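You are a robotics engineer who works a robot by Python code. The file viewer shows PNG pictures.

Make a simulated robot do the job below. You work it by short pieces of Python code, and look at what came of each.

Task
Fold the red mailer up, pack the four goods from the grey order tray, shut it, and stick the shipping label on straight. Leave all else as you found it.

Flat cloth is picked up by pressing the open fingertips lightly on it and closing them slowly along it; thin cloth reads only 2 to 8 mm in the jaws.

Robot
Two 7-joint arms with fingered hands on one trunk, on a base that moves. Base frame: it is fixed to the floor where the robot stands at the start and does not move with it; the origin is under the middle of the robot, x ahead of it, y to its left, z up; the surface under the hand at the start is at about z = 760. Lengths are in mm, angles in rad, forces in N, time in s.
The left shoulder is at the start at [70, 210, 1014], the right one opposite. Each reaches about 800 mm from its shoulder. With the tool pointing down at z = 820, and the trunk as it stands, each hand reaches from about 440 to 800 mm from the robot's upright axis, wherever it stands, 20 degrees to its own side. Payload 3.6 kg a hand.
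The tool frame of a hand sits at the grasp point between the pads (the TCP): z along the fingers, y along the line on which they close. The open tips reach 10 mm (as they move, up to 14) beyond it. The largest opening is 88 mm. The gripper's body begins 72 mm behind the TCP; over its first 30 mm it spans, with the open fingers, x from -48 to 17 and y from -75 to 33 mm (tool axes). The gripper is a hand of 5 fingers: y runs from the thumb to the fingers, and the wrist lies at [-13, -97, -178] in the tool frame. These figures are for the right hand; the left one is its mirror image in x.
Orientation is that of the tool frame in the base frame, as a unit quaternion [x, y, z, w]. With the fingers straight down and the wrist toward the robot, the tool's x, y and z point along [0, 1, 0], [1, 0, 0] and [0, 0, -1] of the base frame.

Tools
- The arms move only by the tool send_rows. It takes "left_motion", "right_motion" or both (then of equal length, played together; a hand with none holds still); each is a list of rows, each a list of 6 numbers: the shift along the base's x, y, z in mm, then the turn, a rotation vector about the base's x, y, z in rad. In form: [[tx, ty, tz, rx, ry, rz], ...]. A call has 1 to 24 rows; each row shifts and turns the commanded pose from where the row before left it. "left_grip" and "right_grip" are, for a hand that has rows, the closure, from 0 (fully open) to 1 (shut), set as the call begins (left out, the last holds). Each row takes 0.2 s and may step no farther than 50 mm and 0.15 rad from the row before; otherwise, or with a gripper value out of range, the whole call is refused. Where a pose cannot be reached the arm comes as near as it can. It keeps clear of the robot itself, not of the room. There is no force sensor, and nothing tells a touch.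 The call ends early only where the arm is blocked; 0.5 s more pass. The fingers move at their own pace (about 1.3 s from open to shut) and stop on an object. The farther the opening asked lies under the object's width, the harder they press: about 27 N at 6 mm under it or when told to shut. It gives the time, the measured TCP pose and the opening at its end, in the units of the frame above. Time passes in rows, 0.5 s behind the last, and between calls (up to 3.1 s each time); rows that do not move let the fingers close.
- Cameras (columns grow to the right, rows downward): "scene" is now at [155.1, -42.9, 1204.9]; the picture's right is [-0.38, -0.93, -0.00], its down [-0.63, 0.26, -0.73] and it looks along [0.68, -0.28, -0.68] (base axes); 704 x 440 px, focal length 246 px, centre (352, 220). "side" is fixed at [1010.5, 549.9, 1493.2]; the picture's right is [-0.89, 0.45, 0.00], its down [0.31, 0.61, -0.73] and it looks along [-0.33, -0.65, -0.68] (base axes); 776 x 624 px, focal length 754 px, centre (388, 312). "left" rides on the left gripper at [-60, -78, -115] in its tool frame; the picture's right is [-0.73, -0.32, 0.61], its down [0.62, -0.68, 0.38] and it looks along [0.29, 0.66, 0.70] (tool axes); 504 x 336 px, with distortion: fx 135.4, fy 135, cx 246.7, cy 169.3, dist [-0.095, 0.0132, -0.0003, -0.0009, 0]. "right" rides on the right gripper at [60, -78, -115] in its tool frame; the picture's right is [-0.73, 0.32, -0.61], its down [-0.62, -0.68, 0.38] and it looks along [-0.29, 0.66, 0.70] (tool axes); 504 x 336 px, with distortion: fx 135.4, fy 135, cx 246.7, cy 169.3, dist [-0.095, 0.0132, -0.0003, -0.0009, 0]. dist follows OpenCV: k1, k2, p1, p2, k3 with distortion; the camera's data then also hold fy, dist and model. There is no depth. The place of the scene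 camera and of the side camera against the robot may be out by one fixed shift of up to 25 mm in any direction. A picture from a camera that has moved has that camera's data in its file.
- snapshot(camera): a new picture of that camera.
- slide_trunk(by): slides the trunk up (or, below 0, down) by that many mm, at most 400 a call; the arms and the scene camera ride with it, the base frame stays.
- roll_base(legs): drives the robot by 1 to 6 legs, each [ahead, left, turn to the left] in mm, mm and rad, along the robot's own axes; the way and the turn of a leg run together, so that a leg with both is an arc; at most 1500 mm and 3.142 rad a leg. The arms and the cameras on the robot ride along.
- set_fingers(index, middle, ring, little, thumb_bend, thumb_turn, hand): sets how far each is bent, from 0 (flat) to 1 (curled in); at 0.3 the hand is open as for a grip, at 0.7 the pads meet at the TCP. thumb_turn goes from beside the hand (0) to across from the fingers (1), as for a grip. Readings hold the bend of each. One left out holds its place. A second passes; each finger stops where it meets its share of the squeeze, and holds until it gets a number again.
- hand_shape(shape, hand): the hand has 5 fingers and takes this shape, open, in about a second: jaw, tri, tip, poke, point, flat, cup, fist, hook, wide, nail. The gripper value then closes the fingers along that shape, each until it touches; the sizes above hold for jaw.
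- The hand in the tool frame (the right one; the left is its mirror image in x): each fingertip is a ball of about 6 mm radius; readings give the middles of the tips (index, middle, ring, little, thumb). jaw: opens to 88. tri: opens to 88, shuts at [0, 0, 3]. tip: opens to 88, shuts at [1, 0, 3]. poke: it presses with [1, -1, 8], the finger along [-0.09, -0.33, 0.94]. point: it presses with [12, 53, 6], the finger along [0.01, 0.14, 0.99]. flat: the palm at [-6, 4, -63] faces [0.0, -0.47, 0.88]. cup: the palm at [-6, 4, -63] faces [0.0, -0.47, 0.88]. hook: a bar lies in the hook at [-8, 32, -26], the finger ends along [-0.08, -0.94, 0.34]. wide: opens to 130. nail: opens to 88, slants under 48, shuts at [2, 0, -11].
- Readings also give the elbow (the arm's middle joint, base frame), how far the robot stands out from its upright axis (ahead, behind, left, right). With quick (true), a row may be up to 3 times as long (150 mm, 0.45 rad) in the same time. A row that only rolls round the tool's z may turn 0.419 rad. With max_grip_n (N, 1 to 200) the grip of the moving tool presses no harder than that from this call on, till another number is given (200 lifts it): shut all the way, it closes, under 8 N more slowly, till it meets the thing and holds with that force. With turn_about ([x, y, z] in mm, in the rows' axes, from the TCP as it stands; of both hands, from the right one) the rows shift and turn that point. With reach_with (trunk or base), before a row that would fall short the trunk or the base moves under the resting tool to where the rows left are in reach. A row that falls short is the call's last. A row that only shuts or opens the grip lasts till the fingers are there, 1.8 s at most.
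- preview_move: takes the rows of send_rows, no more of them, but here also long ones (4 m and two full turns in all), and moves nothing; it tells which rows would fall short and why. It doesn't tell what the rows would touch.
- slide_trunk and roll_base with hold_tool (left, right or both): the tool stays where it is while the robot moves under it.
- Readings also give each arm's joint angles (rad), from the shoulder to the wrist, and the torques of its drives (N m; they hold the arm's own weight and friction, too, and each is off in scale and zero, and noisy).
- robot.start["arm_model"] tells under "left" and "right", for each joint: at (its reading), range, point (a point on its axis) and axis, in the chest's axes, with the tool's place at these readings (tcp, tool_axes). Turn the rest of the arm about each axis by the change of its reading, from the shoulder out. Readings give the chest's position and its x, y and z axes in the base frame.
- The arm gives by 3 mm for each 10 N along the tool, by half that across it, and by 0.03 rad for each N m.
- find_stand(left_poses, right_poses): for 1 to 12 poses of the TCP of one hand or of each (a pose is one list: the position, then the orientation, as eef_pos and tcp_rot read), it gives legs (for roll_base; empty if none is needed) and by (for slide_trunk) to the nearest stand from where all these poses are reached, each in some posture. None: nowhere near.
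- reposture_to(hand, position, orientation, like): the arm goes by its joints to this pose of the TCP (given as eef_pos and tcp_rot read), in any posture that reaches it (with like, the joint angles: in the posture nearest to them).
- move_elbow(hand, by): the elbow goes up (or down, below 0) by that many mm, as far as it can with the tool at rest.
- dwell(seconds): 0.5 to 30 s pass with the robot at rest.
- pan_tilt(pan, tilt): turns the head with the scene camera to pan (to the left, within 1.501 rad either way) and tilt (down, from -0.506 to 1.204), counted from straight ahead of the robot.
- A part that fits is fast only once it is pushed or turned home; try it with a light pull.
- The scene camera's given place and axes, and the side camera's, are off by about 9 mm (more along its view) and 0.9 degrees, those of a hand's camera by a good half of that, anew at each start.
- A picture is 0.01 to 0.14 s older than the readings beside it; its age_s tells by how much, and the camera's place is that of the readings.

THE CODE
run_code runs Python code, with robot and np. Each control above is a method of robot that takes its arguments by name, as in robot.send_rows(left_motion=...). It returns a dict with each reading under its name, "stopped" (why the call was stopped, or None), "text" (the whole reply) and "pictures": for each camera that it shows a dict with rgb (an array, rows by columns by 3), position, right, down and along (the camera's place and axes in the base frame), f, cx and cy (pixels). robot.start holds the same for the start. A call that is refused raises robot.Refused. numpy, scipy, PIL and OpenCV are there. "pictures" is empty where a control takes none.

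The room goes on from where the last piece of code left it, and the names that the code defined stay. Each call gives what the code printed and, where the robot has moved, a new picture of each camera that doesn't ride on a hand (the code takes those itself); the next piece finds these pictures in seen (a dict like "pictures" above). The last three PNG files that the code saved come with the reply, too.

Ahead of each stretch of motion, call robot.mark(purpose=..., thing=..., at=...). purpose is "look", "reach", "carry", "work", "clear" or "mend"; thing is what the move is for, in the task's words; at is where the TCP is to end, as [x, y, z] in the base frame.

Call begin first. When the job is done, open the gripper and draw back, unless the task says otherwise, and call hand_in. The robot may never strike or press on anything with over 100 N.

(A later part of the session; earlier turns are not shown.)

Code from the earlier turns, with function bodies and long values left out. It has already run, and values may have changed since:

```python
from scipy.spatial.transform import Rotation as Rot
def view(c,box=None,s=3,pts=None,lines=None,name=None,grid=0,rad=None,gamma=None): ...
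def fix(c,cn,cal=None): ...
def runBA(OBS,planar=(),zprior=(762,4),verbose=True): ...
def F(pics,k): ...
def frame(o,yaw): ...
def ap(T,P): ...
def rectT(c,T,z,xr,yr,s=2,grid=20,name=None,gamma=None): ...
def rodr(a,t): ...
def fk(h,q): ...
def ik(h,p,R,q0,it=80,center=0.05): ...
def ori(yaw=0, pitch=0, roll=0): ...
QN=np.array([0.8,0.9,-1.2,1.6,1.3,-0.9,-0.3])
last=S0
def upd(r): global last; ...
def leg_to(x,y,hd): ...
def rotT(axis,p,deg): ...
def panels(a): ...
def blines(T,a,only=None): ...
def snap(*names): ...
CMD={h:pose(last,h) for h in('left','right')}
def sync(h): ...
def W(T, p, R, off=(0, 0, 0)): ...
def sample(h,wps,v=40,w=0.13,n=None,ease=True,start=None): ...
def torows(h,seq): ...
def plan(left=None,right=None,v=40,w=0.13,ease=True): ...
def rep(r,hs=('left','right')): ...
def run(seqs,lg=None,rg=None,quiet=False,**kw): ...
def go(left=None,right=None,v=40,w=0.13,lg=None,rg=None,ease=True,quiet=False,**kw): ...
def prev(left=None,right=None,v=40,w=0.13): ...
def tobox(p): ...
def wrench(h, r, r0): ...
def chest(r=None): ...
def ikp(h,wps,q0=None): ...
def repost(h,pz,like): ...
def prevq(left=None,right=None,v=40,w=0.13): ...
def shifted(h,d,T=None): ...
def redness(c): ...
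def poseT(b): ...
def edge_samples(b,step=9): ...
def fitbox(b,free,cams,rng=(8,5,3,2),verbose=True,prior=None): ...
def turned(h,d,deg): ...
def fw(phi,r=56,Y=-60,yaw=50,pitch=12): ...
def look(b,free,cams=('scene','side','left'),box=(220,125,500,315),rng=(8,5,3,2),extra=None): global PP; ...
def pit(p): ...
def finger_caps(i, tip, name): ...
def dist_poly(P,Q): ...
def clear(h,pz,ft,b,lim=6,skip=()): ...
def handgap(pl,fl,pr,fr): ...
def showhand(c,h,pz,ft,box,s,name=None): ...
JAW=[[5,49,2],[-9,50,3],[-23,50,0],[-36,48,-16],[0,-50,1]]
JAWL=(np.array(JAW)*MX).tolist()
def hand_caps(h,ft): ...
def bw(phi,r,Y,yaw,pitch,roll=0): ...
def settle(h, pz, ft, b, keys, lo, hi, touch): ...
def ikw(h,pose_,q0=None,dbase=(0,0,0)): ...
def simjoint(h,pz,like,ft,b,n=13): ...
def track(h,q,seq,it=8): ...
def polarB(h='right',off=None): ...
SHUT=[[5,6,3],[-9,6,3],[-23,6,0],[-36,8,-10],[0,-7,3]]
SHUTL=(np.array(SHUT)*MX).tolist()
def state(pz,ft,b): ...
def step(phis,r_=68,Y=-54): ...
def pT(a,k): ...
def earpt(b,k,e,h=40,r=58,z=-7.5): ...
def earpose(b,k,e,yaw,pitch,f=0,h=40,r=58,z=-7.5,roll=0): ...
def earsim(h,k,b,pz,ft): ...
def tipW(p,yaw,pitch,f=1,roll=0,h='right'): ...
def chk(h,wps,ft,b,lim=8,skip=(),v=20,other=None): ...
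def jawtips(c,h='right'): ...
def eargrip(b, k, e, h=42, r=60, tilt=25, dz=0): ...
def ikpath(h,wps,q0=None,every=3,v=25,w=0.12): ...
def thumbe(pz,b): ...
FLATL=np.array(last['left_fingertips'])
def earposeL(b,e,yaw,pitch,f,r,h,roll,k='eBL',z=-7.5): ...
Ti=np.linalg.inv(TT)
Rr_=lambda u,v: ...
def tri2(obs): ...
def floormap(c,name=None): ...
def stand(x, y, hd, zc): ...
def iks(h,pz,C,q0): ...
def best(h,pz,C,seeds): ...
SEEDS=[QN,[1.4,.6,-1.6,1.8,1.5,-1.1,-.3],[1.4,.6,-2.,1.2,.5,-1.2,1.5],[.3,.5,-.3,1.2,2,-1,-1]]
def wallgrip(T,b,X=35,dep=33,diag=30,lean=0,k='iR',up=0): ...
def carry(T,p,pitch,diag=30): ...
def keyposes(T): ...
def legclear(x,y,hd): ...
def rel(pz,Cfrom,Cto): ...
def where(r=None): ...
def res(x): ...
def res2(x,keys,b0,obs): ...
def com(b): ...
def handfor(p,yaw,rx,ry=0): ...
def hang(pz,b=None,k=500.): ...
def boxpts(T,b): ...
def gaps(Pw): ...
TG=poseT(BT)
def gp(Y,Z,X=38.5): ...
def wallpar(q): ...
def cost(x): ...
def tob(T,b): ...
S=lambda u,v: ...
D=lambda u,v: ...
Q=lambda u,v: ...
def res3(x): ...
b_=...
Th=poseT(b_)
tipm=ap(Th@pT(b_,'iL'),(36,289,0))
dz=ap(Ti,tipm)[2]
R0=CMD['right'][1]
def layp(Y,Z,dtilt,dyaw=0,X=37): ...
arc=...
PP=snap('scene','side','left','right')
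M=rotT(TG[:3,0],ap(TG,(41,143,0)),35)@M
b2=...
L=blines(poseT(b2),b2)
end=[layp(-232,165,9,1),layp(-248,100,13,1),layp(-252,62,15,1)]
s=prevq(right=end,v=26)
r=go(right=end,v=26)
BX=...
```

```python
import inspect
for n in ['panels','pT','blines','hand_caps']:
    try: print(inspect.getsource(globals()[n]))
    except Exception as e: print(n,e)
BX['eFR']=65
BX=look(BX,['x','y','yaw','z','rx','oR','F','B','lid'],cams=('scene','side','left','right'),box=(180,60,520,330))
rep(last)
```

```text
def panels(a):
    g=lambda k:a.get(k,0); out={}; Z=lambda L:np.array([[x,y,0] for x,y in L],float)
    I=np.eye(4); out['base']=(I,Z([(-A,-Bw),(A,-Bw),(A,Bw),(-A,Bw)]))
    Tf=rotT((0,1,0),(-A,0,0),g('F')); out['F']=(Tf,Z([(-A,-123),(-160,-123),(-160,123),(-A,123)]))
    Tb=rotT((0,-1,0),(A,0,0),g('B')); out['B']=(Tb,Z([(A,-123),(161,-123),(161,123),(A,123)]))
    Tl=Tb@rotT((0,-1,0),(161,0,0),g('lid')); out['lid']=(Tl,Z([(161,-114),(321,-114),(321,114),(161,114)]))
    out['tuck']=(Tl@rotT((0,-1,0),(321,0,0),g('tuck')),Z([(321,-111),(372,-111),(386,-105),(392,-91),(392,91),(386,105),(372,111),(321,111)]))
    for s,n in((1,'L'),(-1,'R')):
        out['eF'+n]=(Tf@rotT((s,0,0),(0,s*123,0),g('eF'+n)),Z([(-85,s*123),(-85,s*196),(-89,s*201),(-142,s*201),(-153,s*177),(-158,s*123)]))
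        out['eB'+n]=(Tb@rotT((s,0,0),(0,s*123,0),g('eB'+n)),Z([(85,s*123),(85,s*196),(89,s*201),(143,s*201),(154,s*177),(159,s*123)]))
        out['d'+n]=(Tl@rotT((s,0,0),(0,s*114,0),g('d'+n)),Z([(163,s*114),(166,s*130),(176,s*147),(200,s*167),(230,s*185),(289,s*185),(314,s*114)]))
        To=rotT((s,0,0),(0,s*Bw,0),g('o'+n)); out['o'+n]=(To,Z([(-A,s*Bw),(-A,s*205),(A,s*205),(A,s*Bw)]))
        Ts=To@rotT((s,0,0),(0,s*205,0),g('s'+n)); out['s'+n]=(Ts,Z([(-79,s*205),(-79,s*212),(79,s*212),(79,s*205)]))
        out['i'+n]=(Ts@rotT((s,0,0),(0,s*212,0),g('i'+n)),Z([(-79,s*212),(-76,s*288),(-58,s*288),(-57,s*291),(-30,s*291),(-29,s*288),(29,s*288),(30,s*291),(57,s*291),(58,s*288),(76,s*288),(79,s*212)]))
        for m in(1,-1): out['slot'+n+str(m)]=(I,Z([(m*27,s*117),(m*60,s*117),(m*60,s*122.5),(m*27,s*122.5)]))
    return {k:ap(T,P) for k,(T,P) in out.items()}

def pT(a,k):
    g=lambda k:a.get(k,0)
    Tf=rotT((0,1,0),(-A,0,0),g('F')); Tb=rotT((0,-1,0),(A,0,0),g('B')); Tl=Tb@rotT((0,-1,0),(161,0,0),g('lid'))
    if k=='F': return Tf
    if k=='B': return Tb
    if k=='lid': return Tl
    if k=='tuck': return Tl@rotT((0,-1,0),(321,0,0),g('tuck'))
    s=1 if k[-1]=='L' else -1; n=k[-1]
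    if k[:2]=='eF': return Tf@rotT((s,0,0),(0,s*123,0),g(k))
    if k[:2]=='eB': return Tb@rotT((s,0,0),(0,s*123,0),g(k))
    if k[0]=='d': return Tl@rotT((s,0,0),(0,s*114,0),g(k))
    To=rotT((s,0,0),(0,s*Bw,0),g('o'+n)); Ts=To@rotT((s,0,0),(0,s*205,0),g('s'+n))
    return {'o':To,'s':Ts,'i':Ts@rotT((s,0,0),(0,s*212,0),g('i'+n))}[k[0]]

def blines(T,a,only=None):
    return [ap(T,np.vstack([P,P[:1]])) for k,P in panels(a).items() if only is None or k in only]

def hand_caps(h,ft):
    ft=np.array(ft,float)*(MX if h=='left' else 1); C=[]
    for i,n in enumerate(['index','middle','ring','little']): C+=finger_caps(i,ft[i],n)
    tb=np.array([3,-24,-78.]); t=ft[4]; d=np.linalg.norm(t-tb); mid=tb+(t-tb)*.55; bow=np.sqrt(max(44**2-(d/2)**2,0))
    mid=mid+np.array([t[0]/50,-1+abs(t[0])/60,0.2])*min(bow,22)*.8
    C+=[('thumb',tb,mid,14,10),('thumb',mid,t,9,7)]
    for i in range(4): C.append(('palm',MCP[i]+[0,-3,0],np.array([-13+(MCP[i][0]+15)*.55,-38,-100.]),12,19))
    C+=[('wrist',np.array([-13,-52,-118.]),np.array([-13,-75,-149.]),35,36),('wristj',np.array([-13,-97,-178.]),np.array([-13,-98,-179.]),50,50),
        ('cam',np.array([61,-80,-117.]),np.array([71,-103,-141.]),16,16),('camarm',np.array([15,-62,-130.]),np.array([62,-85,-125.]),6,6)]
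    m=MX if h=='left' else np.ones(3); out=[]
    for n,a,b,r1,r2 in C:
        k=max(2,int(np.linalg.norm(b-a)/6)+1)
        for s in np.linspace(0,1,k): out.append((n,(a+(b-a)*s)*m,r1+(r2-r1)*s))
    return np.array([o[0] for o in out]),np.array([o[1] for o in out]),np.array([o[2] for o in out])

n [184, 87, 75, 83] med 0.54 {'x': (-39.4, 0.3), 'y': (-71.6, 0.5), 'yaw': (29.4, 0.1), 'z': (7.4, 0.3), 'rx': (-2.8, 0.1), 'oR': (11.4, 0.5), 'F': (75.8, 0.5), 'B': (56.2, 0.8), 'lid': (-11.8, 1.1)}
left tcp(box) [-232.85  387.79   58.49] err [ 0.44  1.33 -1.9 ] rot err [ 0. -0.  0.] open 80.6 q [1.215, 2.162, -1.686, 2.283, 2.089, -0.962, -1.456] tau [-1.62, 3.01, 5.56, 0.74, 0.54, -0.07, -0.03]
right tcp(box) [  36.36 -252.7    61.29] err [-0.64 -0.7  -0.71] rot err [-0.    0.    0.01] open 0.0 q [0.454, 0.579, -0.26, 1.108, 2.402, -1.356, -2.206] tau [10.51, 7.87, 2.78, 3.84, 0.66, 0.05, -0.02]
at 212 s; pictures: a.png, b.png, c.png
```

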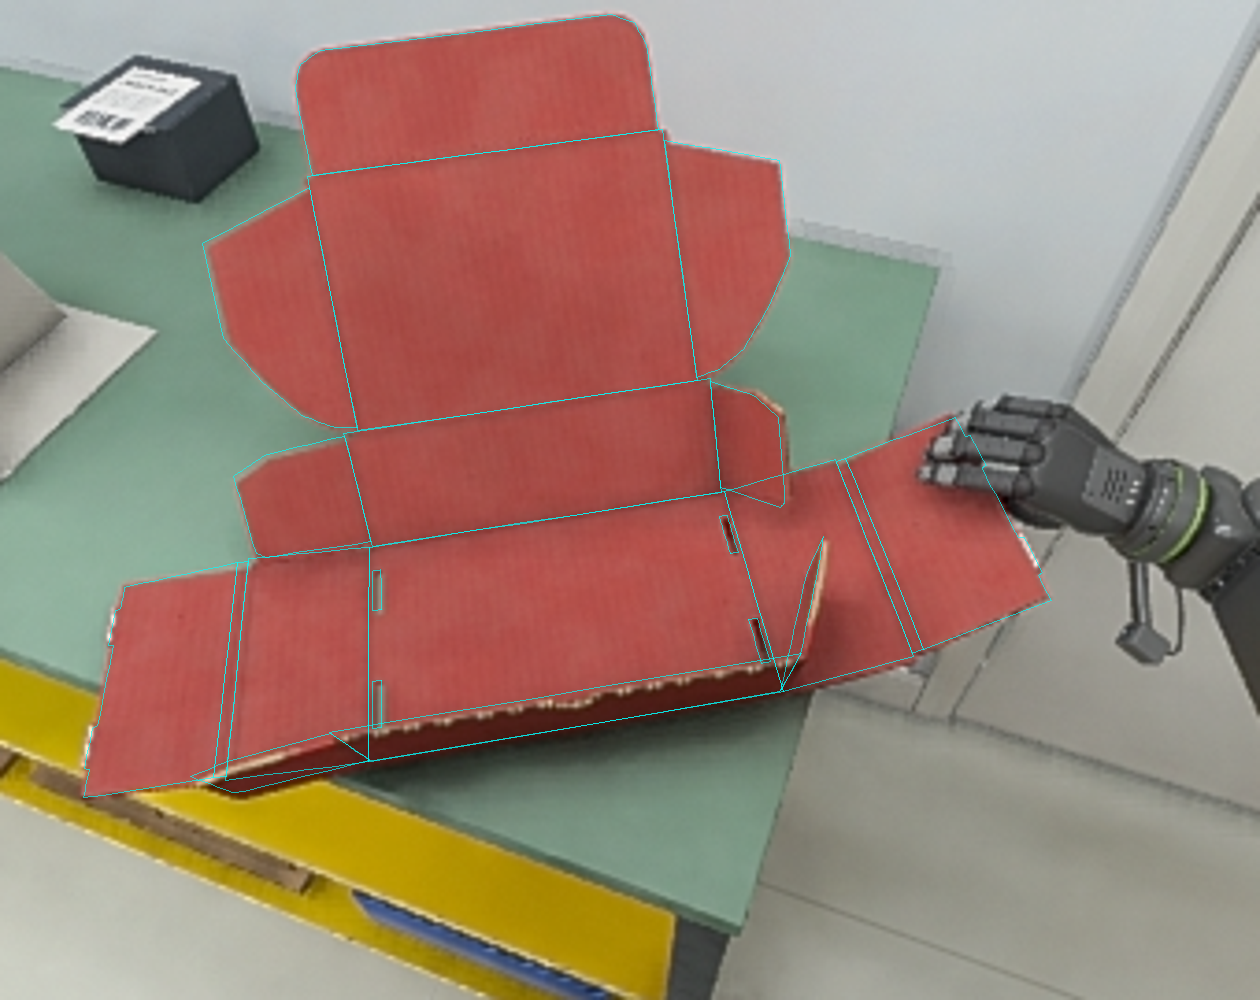

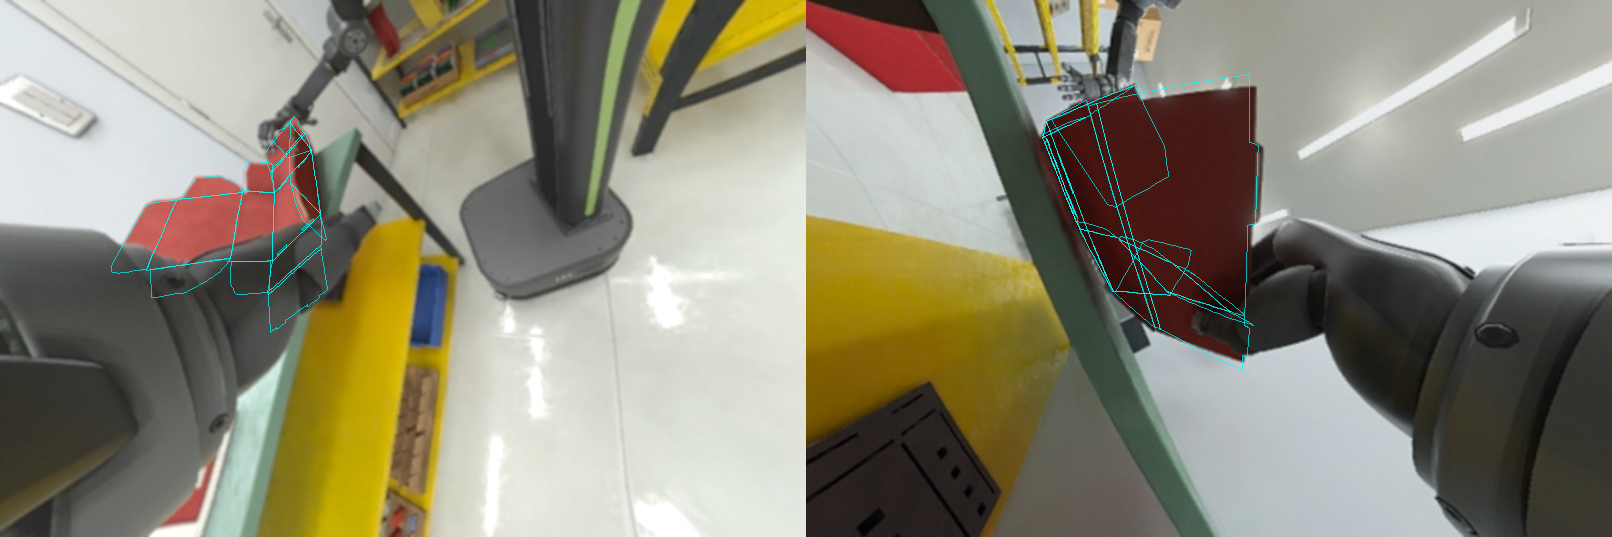

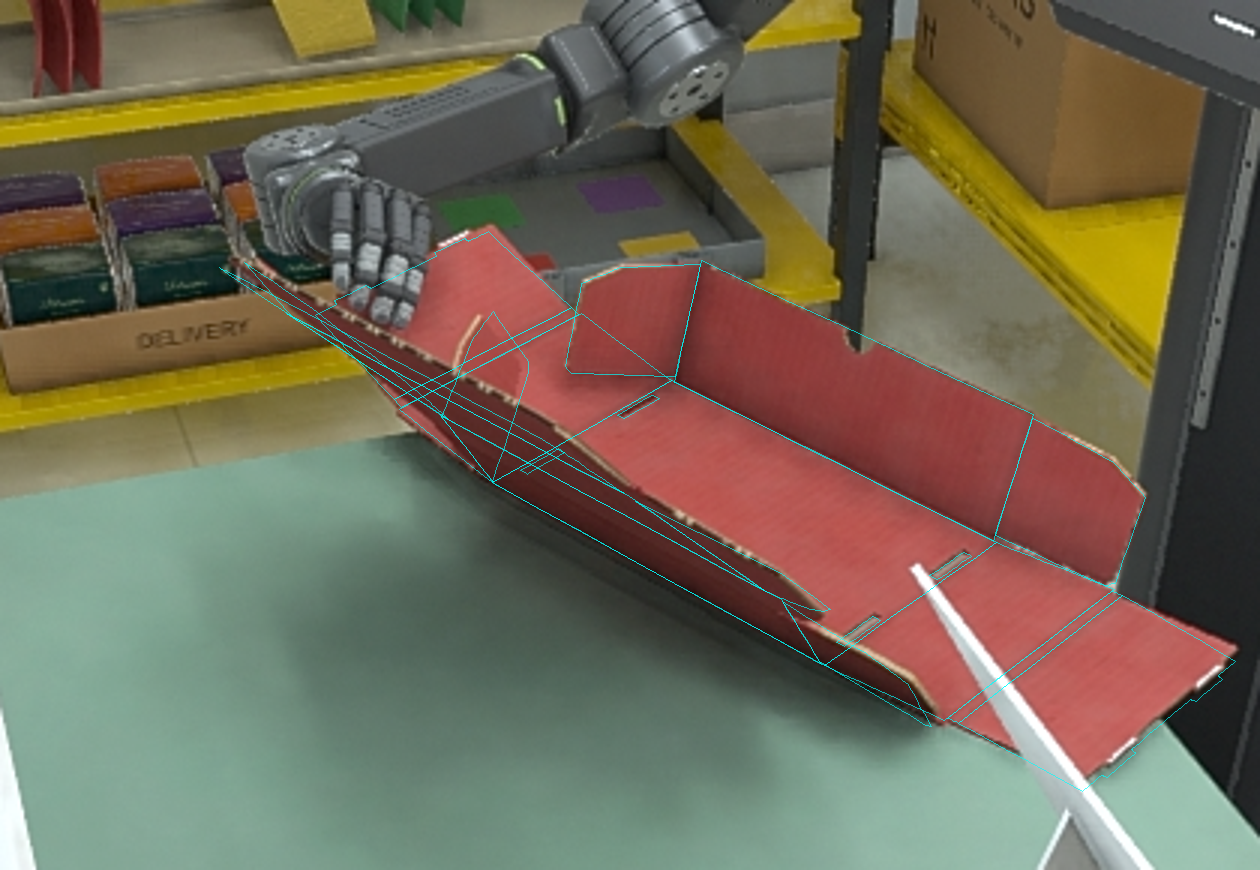

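```python
print(robot.start['arm_model']['left'].keys() if isinstance(robot.start['arm_model']['left'],dict) else type(robot.start['arm_model']['left']))
am=robot.start['arm_model']['left']
try:
    for j in am['joints']: print(j['range'])
except Exception as e: print(am)
print('QN',QN); print('SEEDS',SEEDS)
print('SHUT',SHUT,'SHUTL',SHUTL,'JAW',JAW,'JAWL',JAWL)
print(last['left_elbow'] if 'left_elbow' in last else [k for k in last])
def M4(pz):
    T=np.eye(4); T[:3,:3]=pz[1]; T[:3,3]=pz[0]; return T
def PZ(T): return T[:3,3].copy(),T[:3,:3].copy()
Trel=np.linalg.inv(poseT(BX)@pT(BX,'iR'))@M4(CMD['right']); print(np.round(Trel,2))
BN=dict(BX,x=-29,y=-45,z=0,rx=0,yaw=29.4)
TN=poseT(BN)
C=chest()
kp={'L_pin':('left',W(TN,(-20,40,5),ori(-25,0))),'L_eB':('left',W(TN,(140,180,15),ori(-86,8),FLATL[0])),'L_eF':('left',W(TN,(-112,178,48),ori(-95,-10),FLATL[3])),
'L_eF2':('left',W(TN,(-45,80,20),ori(-121,-18),FLATL[1])),
'L_sc':('left',W(TN,(-50,272,-20),ori(-55,8),FLATL[1])),'L_pi':('left',W(TN,(0,122,25),ori(-90,0))),'L_gr':('left',W(TN,(30,103,45),ori(-110,0,12))),
'R_pin':('right',W(TN,(-30,-30,5),ori(18,0))),'R_top':('right',W(TN,(36,-122,135),ori(90,0))),'R_pi':('right',W(TN,(0,-122,25),ori(90,0)))}
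for k,(h,pz) in kp.items():
    q,ep,er,mg,pts=best(h,pz,C,SEEDS[h] if isinstance(SEEDS,dict) else SEEDS); print(k,f'ep{ep:.0f} er{er:.2f} mg{mg:.2f}',q,'elbow',np.round(pts[3]))
```

```text
dict_keys(['at', 'range', 'point', 'axis', 'slides', 'tcp', 'tool_axes'])
{'at': array([ 2.18,  0.35, -1.72,  1.45,  1.56, -1.41,  1.11]), 'range': array([[-1.15,  2.97],
       [-0.4 ,  2.57],
       [-2.57,  2.57],
       [ 0.03,  2.51],
       [-2.86,  2.86],
       [-1.41,  1.41],
       [-3.  ,  3.  ]]), 'point': array([[ 67.9, 143.5,   0.1],
       [ 67.9, 211.4,   0.1],
       [138.6, 242.8,  49.8],
       [314.2, 289.1, 168.1],
       [376.9, 219.9, 196.6],
       [465.7,  45.2, 224.6],
       [499. ,  45.1, 180.8]]), 'axis': array([[ 0.  , -1.  ,  0.  ],
       [-0.58,  0.  ,  0.82],
       [-0.77, -0.34, -0.54],
       [ 0.53,  0.13, -0.84],
       [-0.45,  0.88, -0.14],
       [-0.71, -0.45, -0.54],
       [-0.6 ,  0.  ,  0.8 ]]), 'slides': [False, False, False, False, False, False, False], 'tcp': array([563.1,  32.4,  47.1]), 'tool_axes': array([[-0.,  1., -0.],
       [ 1.,  0.,  0.],
       [ 0., -0., -1.]])}
QN [ 0.8  0.9 -1.2  1.6  1.3 -0.9 -0.3]
SEEDS [array([ 0.8,  0.9, -1.2,  1.6,  1.3, -0.9, -0.3]), [1.4, 0.6, -1.6, 1.8, 1.5, -1.1, -0.3], [1.4, 0.6, -2.0, 1.2, 0.5, -1.2, 1.5], [0.3, 0.5, -0.3, 1.2, 2, -1, -1]]
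SHUT [[5, 6, 3], [-9, 6, 3], [-23, 6, 0], [-36, 8, -10], [0, -7, 3]] SHUTL [[-5.0, 6.0, 3.0], [9.0, 6.0, 3.0], [23.0, 6.0, 0.0], [36.0, 8.0, -10.0], [-0.0, -7.0, 3.0]] JAW [[5, 49, 2], [-9, 50, 3], [-23, 50, 0], [-36, 48, -16], [0, -50, 1]] JAWL [[-5.0, 49.0, 2.0], [9.0, 50.0, 3.0], [23.0, 50.0, 0.0], [36.0, 48.0, -16.0], [-0.0, -50.0, 1.0]]
[-204.0, -120.7, 1129.3]
[[  -0.73   -0.15    0.66   39.1 ]
 [   0.62    0.23    0.75 -259.89]
 [  -0.27    0.96   -0.08    7.75]
 [   0.      0.      0.      1.  ]]
L_pin ep0 er0.00 mg0.25 [ 1.26  0.75 -1.7   2.09  0.57 -1.16  1.31] elbow [-331.  217.  244.]
L_eB ep0 er0.00 mg0.17 [ 1.26  0.71 -1.62  0.6  -0.66  1.24  1.41] elbow [-320.  210.  243.]
L_eF ep0 er0.00 mg0.19 [ 1.01  1.56 -1.4   2.33  1.65 -0.95 -0.84] elbow [-560.  261.  308.]
L_eF2 ep0 er0.00 mg0.22 [ 1.51  0.9  -1.77  1.74  1.8  -1.19 -1.18] elbow [-360.  243.  303.]
L_sc ep0 er0.00 mg0.53 [-0.11  1.74 -0.82  1.99  0.15  0.23  0.92] elbow [-566.  258.  348.]
L_pi ep0 er0.00 mg0.47 [ 1.14  0.99 -1.39  1.77  1.75 -0.95 -0.79] elbow [-398.  248.  246.]
L_gr ep0 er0.00 mg0.39 [ 1.21  0.9  -1.38  1.66  1.85 -1.02 -1.24] elbow [-371.  239.  251.]
R_pin ep0 er0.00 mg0.31 [ 1.3   0.47 -1.72  1.92  0.64 -1.1   1.21] elbow [ -47. -448.  242.]
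R_top ep0 er0.00 mg0.17 [ 1.53  0.51 -1.53  1.27  2.09 -1.24 -1.08] elbow [ -38. -458.  312.]
R_pi ep0 er0.00 mg0.45 [ 1.44  0.58 -1.75  1.4  -1.03  0.96  1.98] elbow [ -42. -479.  282.]
at 212 s; pictures: none, as the robot has not moved
```

```python
def wallpose(b,o,s,i,Tr=None):
    bb=dict(b,oR=o,sR=s,iR=i); return PZ(poseT(bb)@pT(bb,'iR')@(Trel if Tr is None else Tr))
TB=TN
print('cmd now',tobox(CMD['right'][0]),'target',tobox(wallpose(BN,12,10,0)[0]))
wr=[wallpose(BN,12,10,0)]
arc=[wallpose(BN,o,10+6*min(1,(o-12)/30),8*min(1,(o-12)/30)) for o in (20,30,40,50,60,70,80,92)]
ikpath('right',wr+arc,every=2)
print(prevq(right=wr+arc))
wl=[W(TN,(-200,300,150),ori(-80,0)),W(TN,(-60,110,150),ori(-76,0)),W(TN,(-15,35,60),ori(-75,0))]
ikpath('left',wl,every=3)
print(prevq(left=wl))
chk('left',wl+[W(TN,(-10,30,12),ori(-75,0))],SHUTL,BN,lim=25,v=40)
for a in arc: print(handgap(W(TN,(-10,30,10),ori(-75,0)),SHUTL,a,SHUT), np.round(tobox(a[0])), clear('right',a,SHUT,dict(BN,oR=0),lim=20,skip=('oR','sR','iR')))
```

```text
cmd now [  17.2  -267.65   62.  ] target [  39.1  -251.24   44.38]
0 [  34. -255.   48.] ep  0 mg 0.00 [ 0.5   0.46 -0.19  0.98  2.29 -1.41 -2.22] elb [-332. -342.   94.]
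2 [  39. -242.   64.] ep  0 mg 0.14 [ 0.5   0.53 -0.25  1.19  2.17 -1.28 -2.13] elb [-340. -358.  101.]
4 [  39. -227.   84.] ep  0 mg 0.29 [ 0.54  0.65 -0.39  1.42  2.02 -1.13 -1.98] elb [-345. -384.  122.]
6 [  39. -208.  101.] ep  0 mg 0.42 [ 0.69  0.77 -0.62  1.59  1.87 -0.99 -1.8 ] elb [-337. -412.  160.]
8 [  39. -183.  117.] ep  0 mg 0.53 [ 0.99  0.86 -0.99  1.73  1.7  -0.89 -1.55] elb [-314. -430.  216.]
10 [  39. -154.  127.] ep  0 mg 0.52 [ 1.31  0.81 -1.34  1.81  1.49 -0.89 -1.26] elb [-278. -422.  270.]
12 [  39. -123.  130.] ep  0 mg 0.43 [ 1.55  0.66 -1.59  1.82  1.33 -0.98 -1.03] elb [-238. -391.  316.]
14 [ 39. -92. 126.] ep  0 mg 0.34 [ 1.72  0.44 -1.81  1.78  1.28 -1.07 -0.87] elb [-201. -337.  360.]
15 rows: every row is in reach
0 [-221.  366.   78.] ep  0 mg 0.18 [ 1.14  2.16 -1.57  2.33  2.14 -0.94 -1.4 ] elb [-478.  520.  383.]
3 [-206.  318.  131.] ep  0 mg 0.07 [ 1.21  2.13 -1.39  2.44  2.17 -1.   -1.13] elb [-472.  524.  375.]
6 [-173.  263.  150.] ep  0 mg 0.04 [ 1.14  1.92 -1.19  2.47  2.09 -0.95 -0.81] elb [-411.  535.  365.]
9 [-130.  204.  150.] ep  0 mg 0.10 [ 0.87  1.61 -0.86  2.42  1.86 -0.97 -0.45] elb [-321.  530.  329.]
12 [-86. 146. 150.] ep  0 mg 0.21 [ 1.34  1.31 -1.29  2.3   1.69 -1.02 -0.22] elb [-240.  497.  304.]
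15 [-50.  93. 130.] ep  0 mg 0.36 [ 1.41  1.08 -1.43  2.15  1.57 -0.97 -0.11] elb [-185.  455.  298.]
18 [-24.  50.  77.] ep  0 mg 0.50 [ 1.28  0.9  -1.43  1.99  1.41 -0.92 -0.07] elb [-154.  414.  264.]
19 [-15.  35.  60.] ep  0 mg 0.51 [ 1.24  0.84 -1.43  1.93  1.37 -0.9  -0.07] elb [-146.  399.  251.]
14 rows: every row is in reach
[-218.  356.   88.]  
[-210.  331.  116.]  
[-202.  306.  143.]  
[-183.  277.  150.]  
[-160.  246.  150.]  
[-138.  216.  150.]  
[-115.  185.  150.]  
[-93. 154. 150.]  
[-70. 123. 150.]  
[-52.  97. 135.]  
[-39.  74. 107.]  
[-25.  52.  80.]  
[-14.  34.  50.]  
[-10.  30.  12.] base:thumb 1 | bench:thumb 2 
middle-index 222 [  39. -242.   64.] 
middle-index 205 [  39. -225.   86.] 
middle-index 187 [  39. -205.  103.] 
middle-index 170 [  39. -185.  116.] 
palm-middle 150 [  39. -164.  125.] 
palm-middle 128 [  39. -142.  129.] 
palm-middle 105 [  39. -119.  130.] 
palm-middle 77 [ 39. -92. 126.]
at 212 s; pictures: scene, side
```

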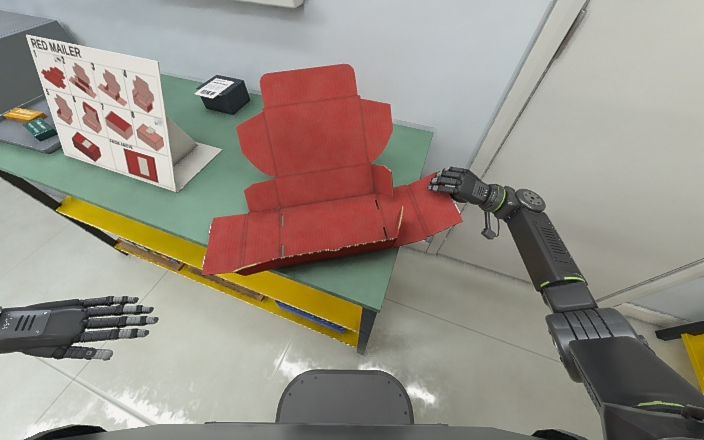

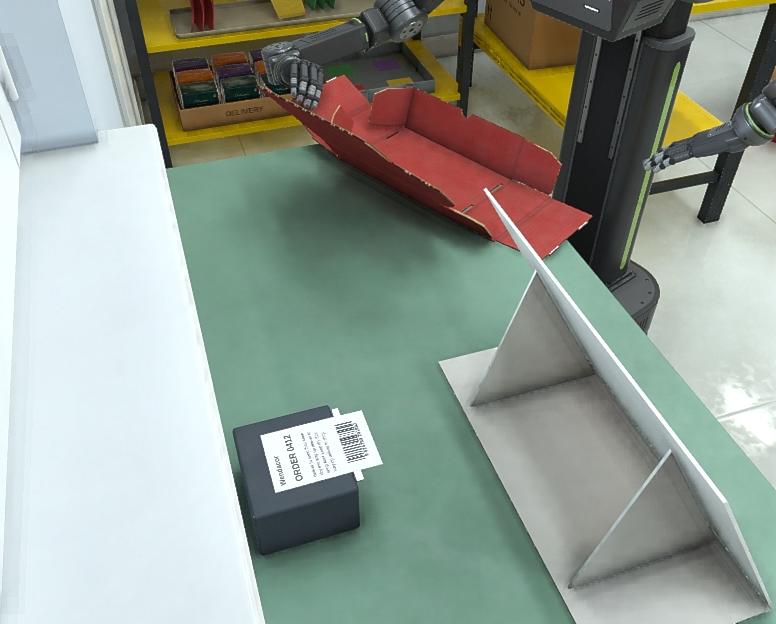

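```python
robot.mark(purpose='reach',thing='base of the red mailer, to hold it down',at=[float(x) for x in ap(TN,(-10,30,5))])
upd(robot.hand_shape(shape='jaw',hand='left'))
wl=[W(TN,(-175,330,135),ori(-80,0)),W(TN,(-50,110,145),ori(-76,0)),W(TN,(-13,35,45),ori(-75,0))]
wr=[(ap(TN,(39,-247,60)),CMD['right'][1])]
print(prevq(left=wl,right=wr))
go(left=wl,right=wr,v=35,lg=1.0,rg=1.0)
BX.update(x=-29,y=-45)
BX=look(BX,['x','y','yaw','z','rx','oR','F','B','lid'],cams=('scene','side','left','right'),box=(180,60,520,330))
```

```text
14 rows: every row is in reach
left tcp(box) [-13.11  36.09  43.19] err [-0.11  1.09 -1.81] rot err [ 0. -0.  0.] open 0.0 q [1.152, 0.838, -1.368, 1.925, 1.326, -0.918, -0.099] tau [11.82, 1.85, 6.98, 2.05, 0.08, 0.45, -0.03]
right tcp(box) [  36.88 -249.42   59.99] err [-2.12 -2.42 -0.01] rot err [-0.    0.    0.01] open 0.0 q [0.506, 0.525, -0.284, 1.073, 2.361, -1.33, -2.204] tau [10.91, 5.91, 2.59, 3.48, 0.76, -0.09, -0.03]
n [160, 100, 66, 86] med 0.68 {'x': (-39.1, 0.4), 'y': (-52.9, 0.5), 'yaw': (32.9, 0.1), 'z': (7.5, 0.4), 'rx': (-2.4, 0.1), 'oR': (11.0, 0.5), 'F': (74.7, 0.4), 'B': (55.2, 0.8), 'lid': (-15.1, 1.0)}
at 217 s; pictures: scene, side, a.png, b.png, c.png
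```

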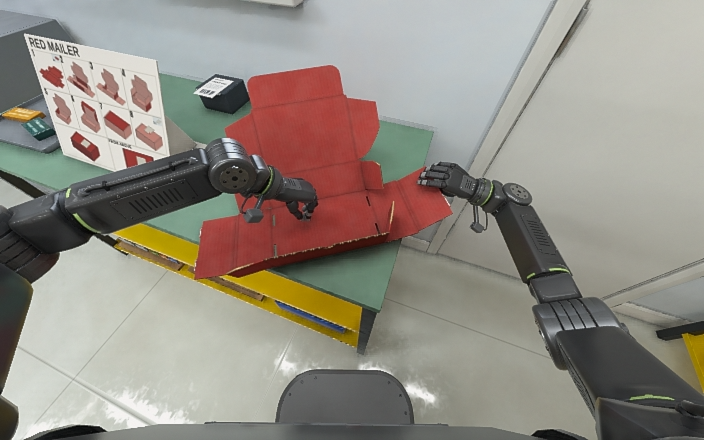

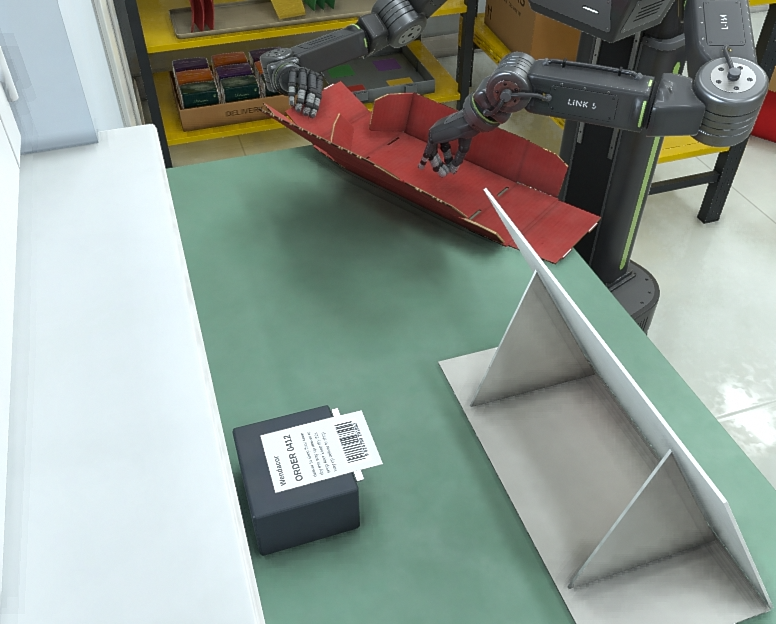

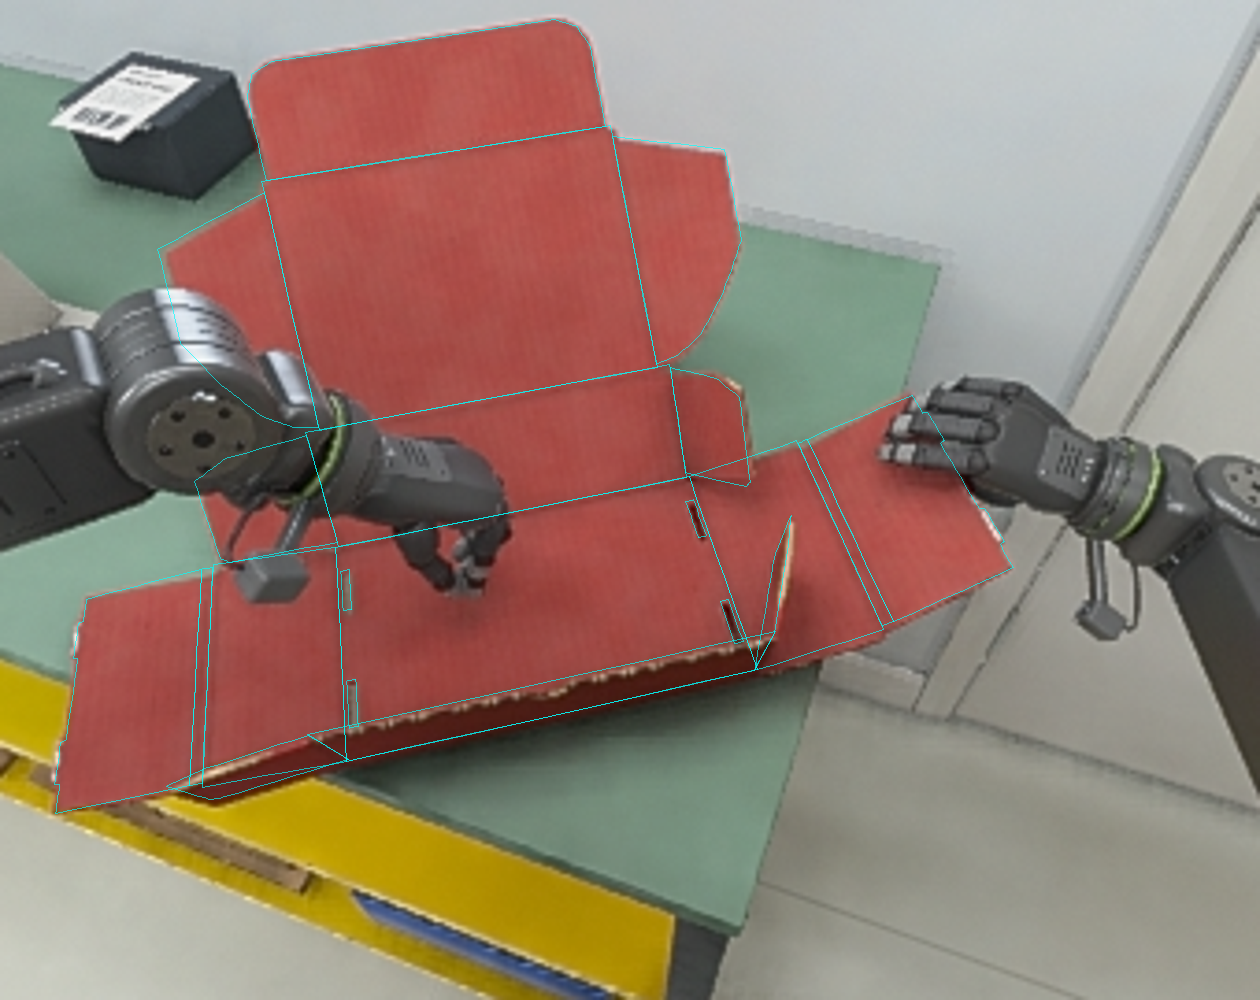

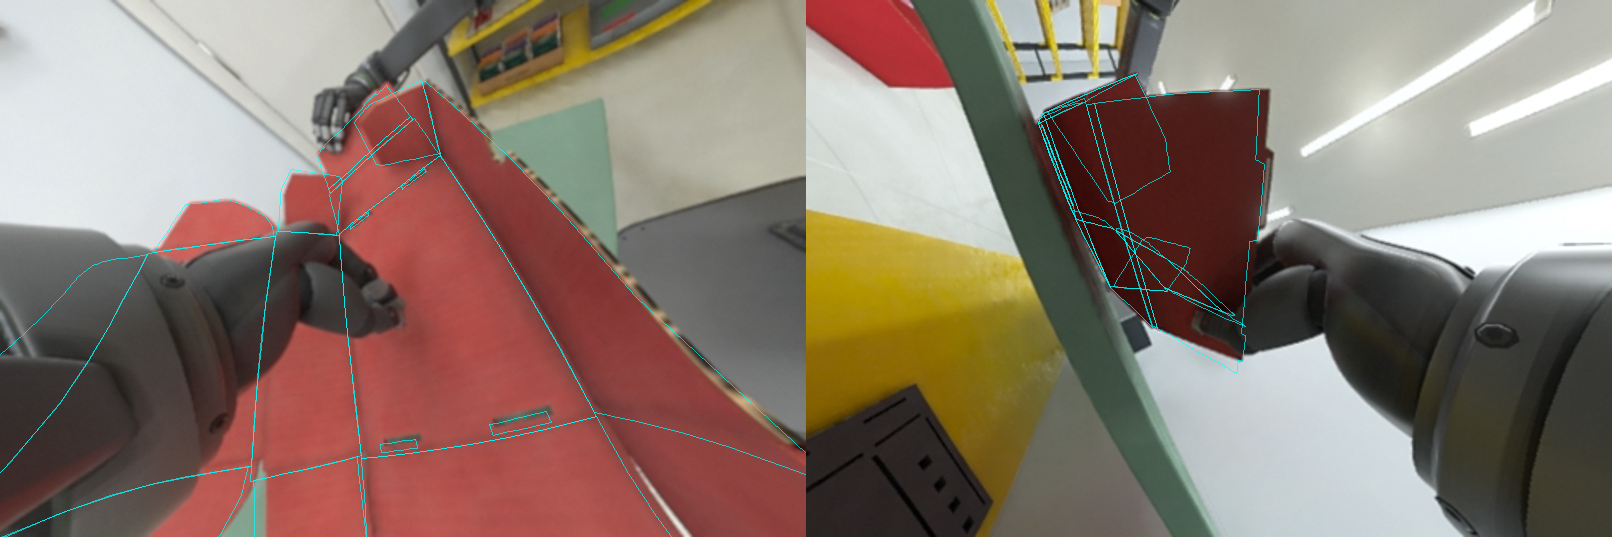

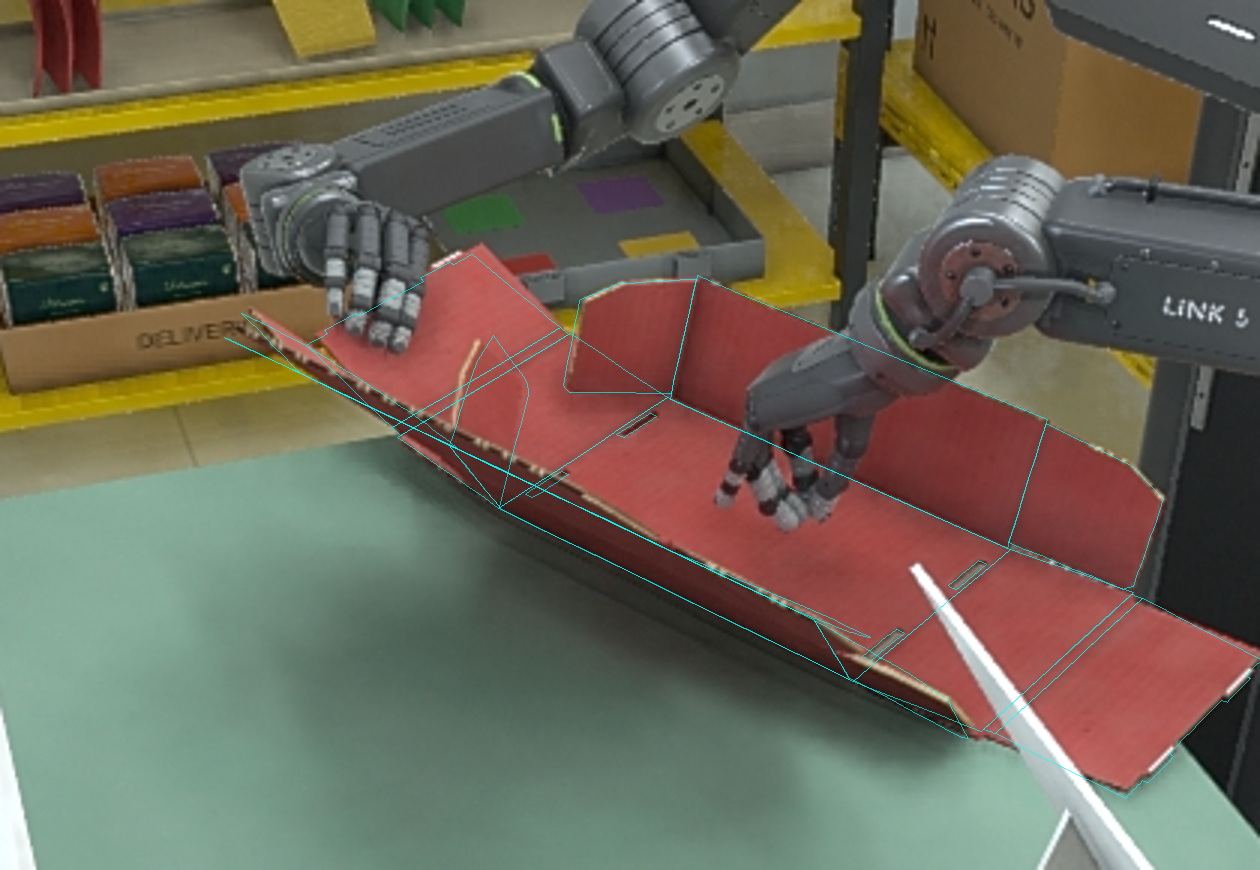

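```python
TB=poseT(dict(BX,z=0,rx=0))
go(left=[(ap(TB,(-6,32,3)),CMD['left'][1])],v=12)
BX.update(z=0,rx=0,oR=17,eBR=65)
BX=look(BX,['x','y','yaw','oR','iR','F','B','lid','eBR','eFR'],cams=('scene','side','left','right'),box=(180,60,520,330))
TB=poseT(BX); rep(last)
```

```text
left tcp(box) [-4.16 30.53 11.39] err [ 1.84 -1.47  8.39] rot err [ 0.   -0.01  0.  ] open 0.0 q [1.096, 0.81, -1.41, 1.897, 1.243, -0.845, -0.082] tau [0.9, 0.84, -2.31, 0.53, 0.56, -1.74, -0.06]
n [153, 81, 44, 27] med 0.33 {'x': (-42.0, 0.4), 'y': (-57.1, 0.5), 'yaw': (32.9, 0.1), 'oR': (19.7, 0.7), 'iR': (2.6, 1.9), 'F': (78.4, 1.2), 'B': (49.1, 0.8), 'lid': (-6.1, 1.1), 'eBR': (68.0, 1.2), 'eFR': (63.0, 3.0)}
left tcp(box) [ 0.5  32.5  11.39] err [ 1.84 -1.47  8.39] rot err [ 0.   -0.01  0.  ] open 0.0 q [1.096, 0.81, -1.41, 1.897, 1.243, -0.845, -0.082] tau [0.9, 0.84, -2.31, 0.53, 0.56, -1.74, -0.06]
right tcp(box) [  39.97 -247.51   58.69] err [-1.35 -1.71 -1.31] rot err [-0.    0.    0.01] open 0.0 q [0.508, 0.52, -0.286, 1.063, 2.36, -1.333, -2.213] tau [12.54, 7.1, 3.96, 3.22, 1.16, 0.29, -0.03]
at 218 s; pictures: scene, side, a.png, b.png, c.png
```

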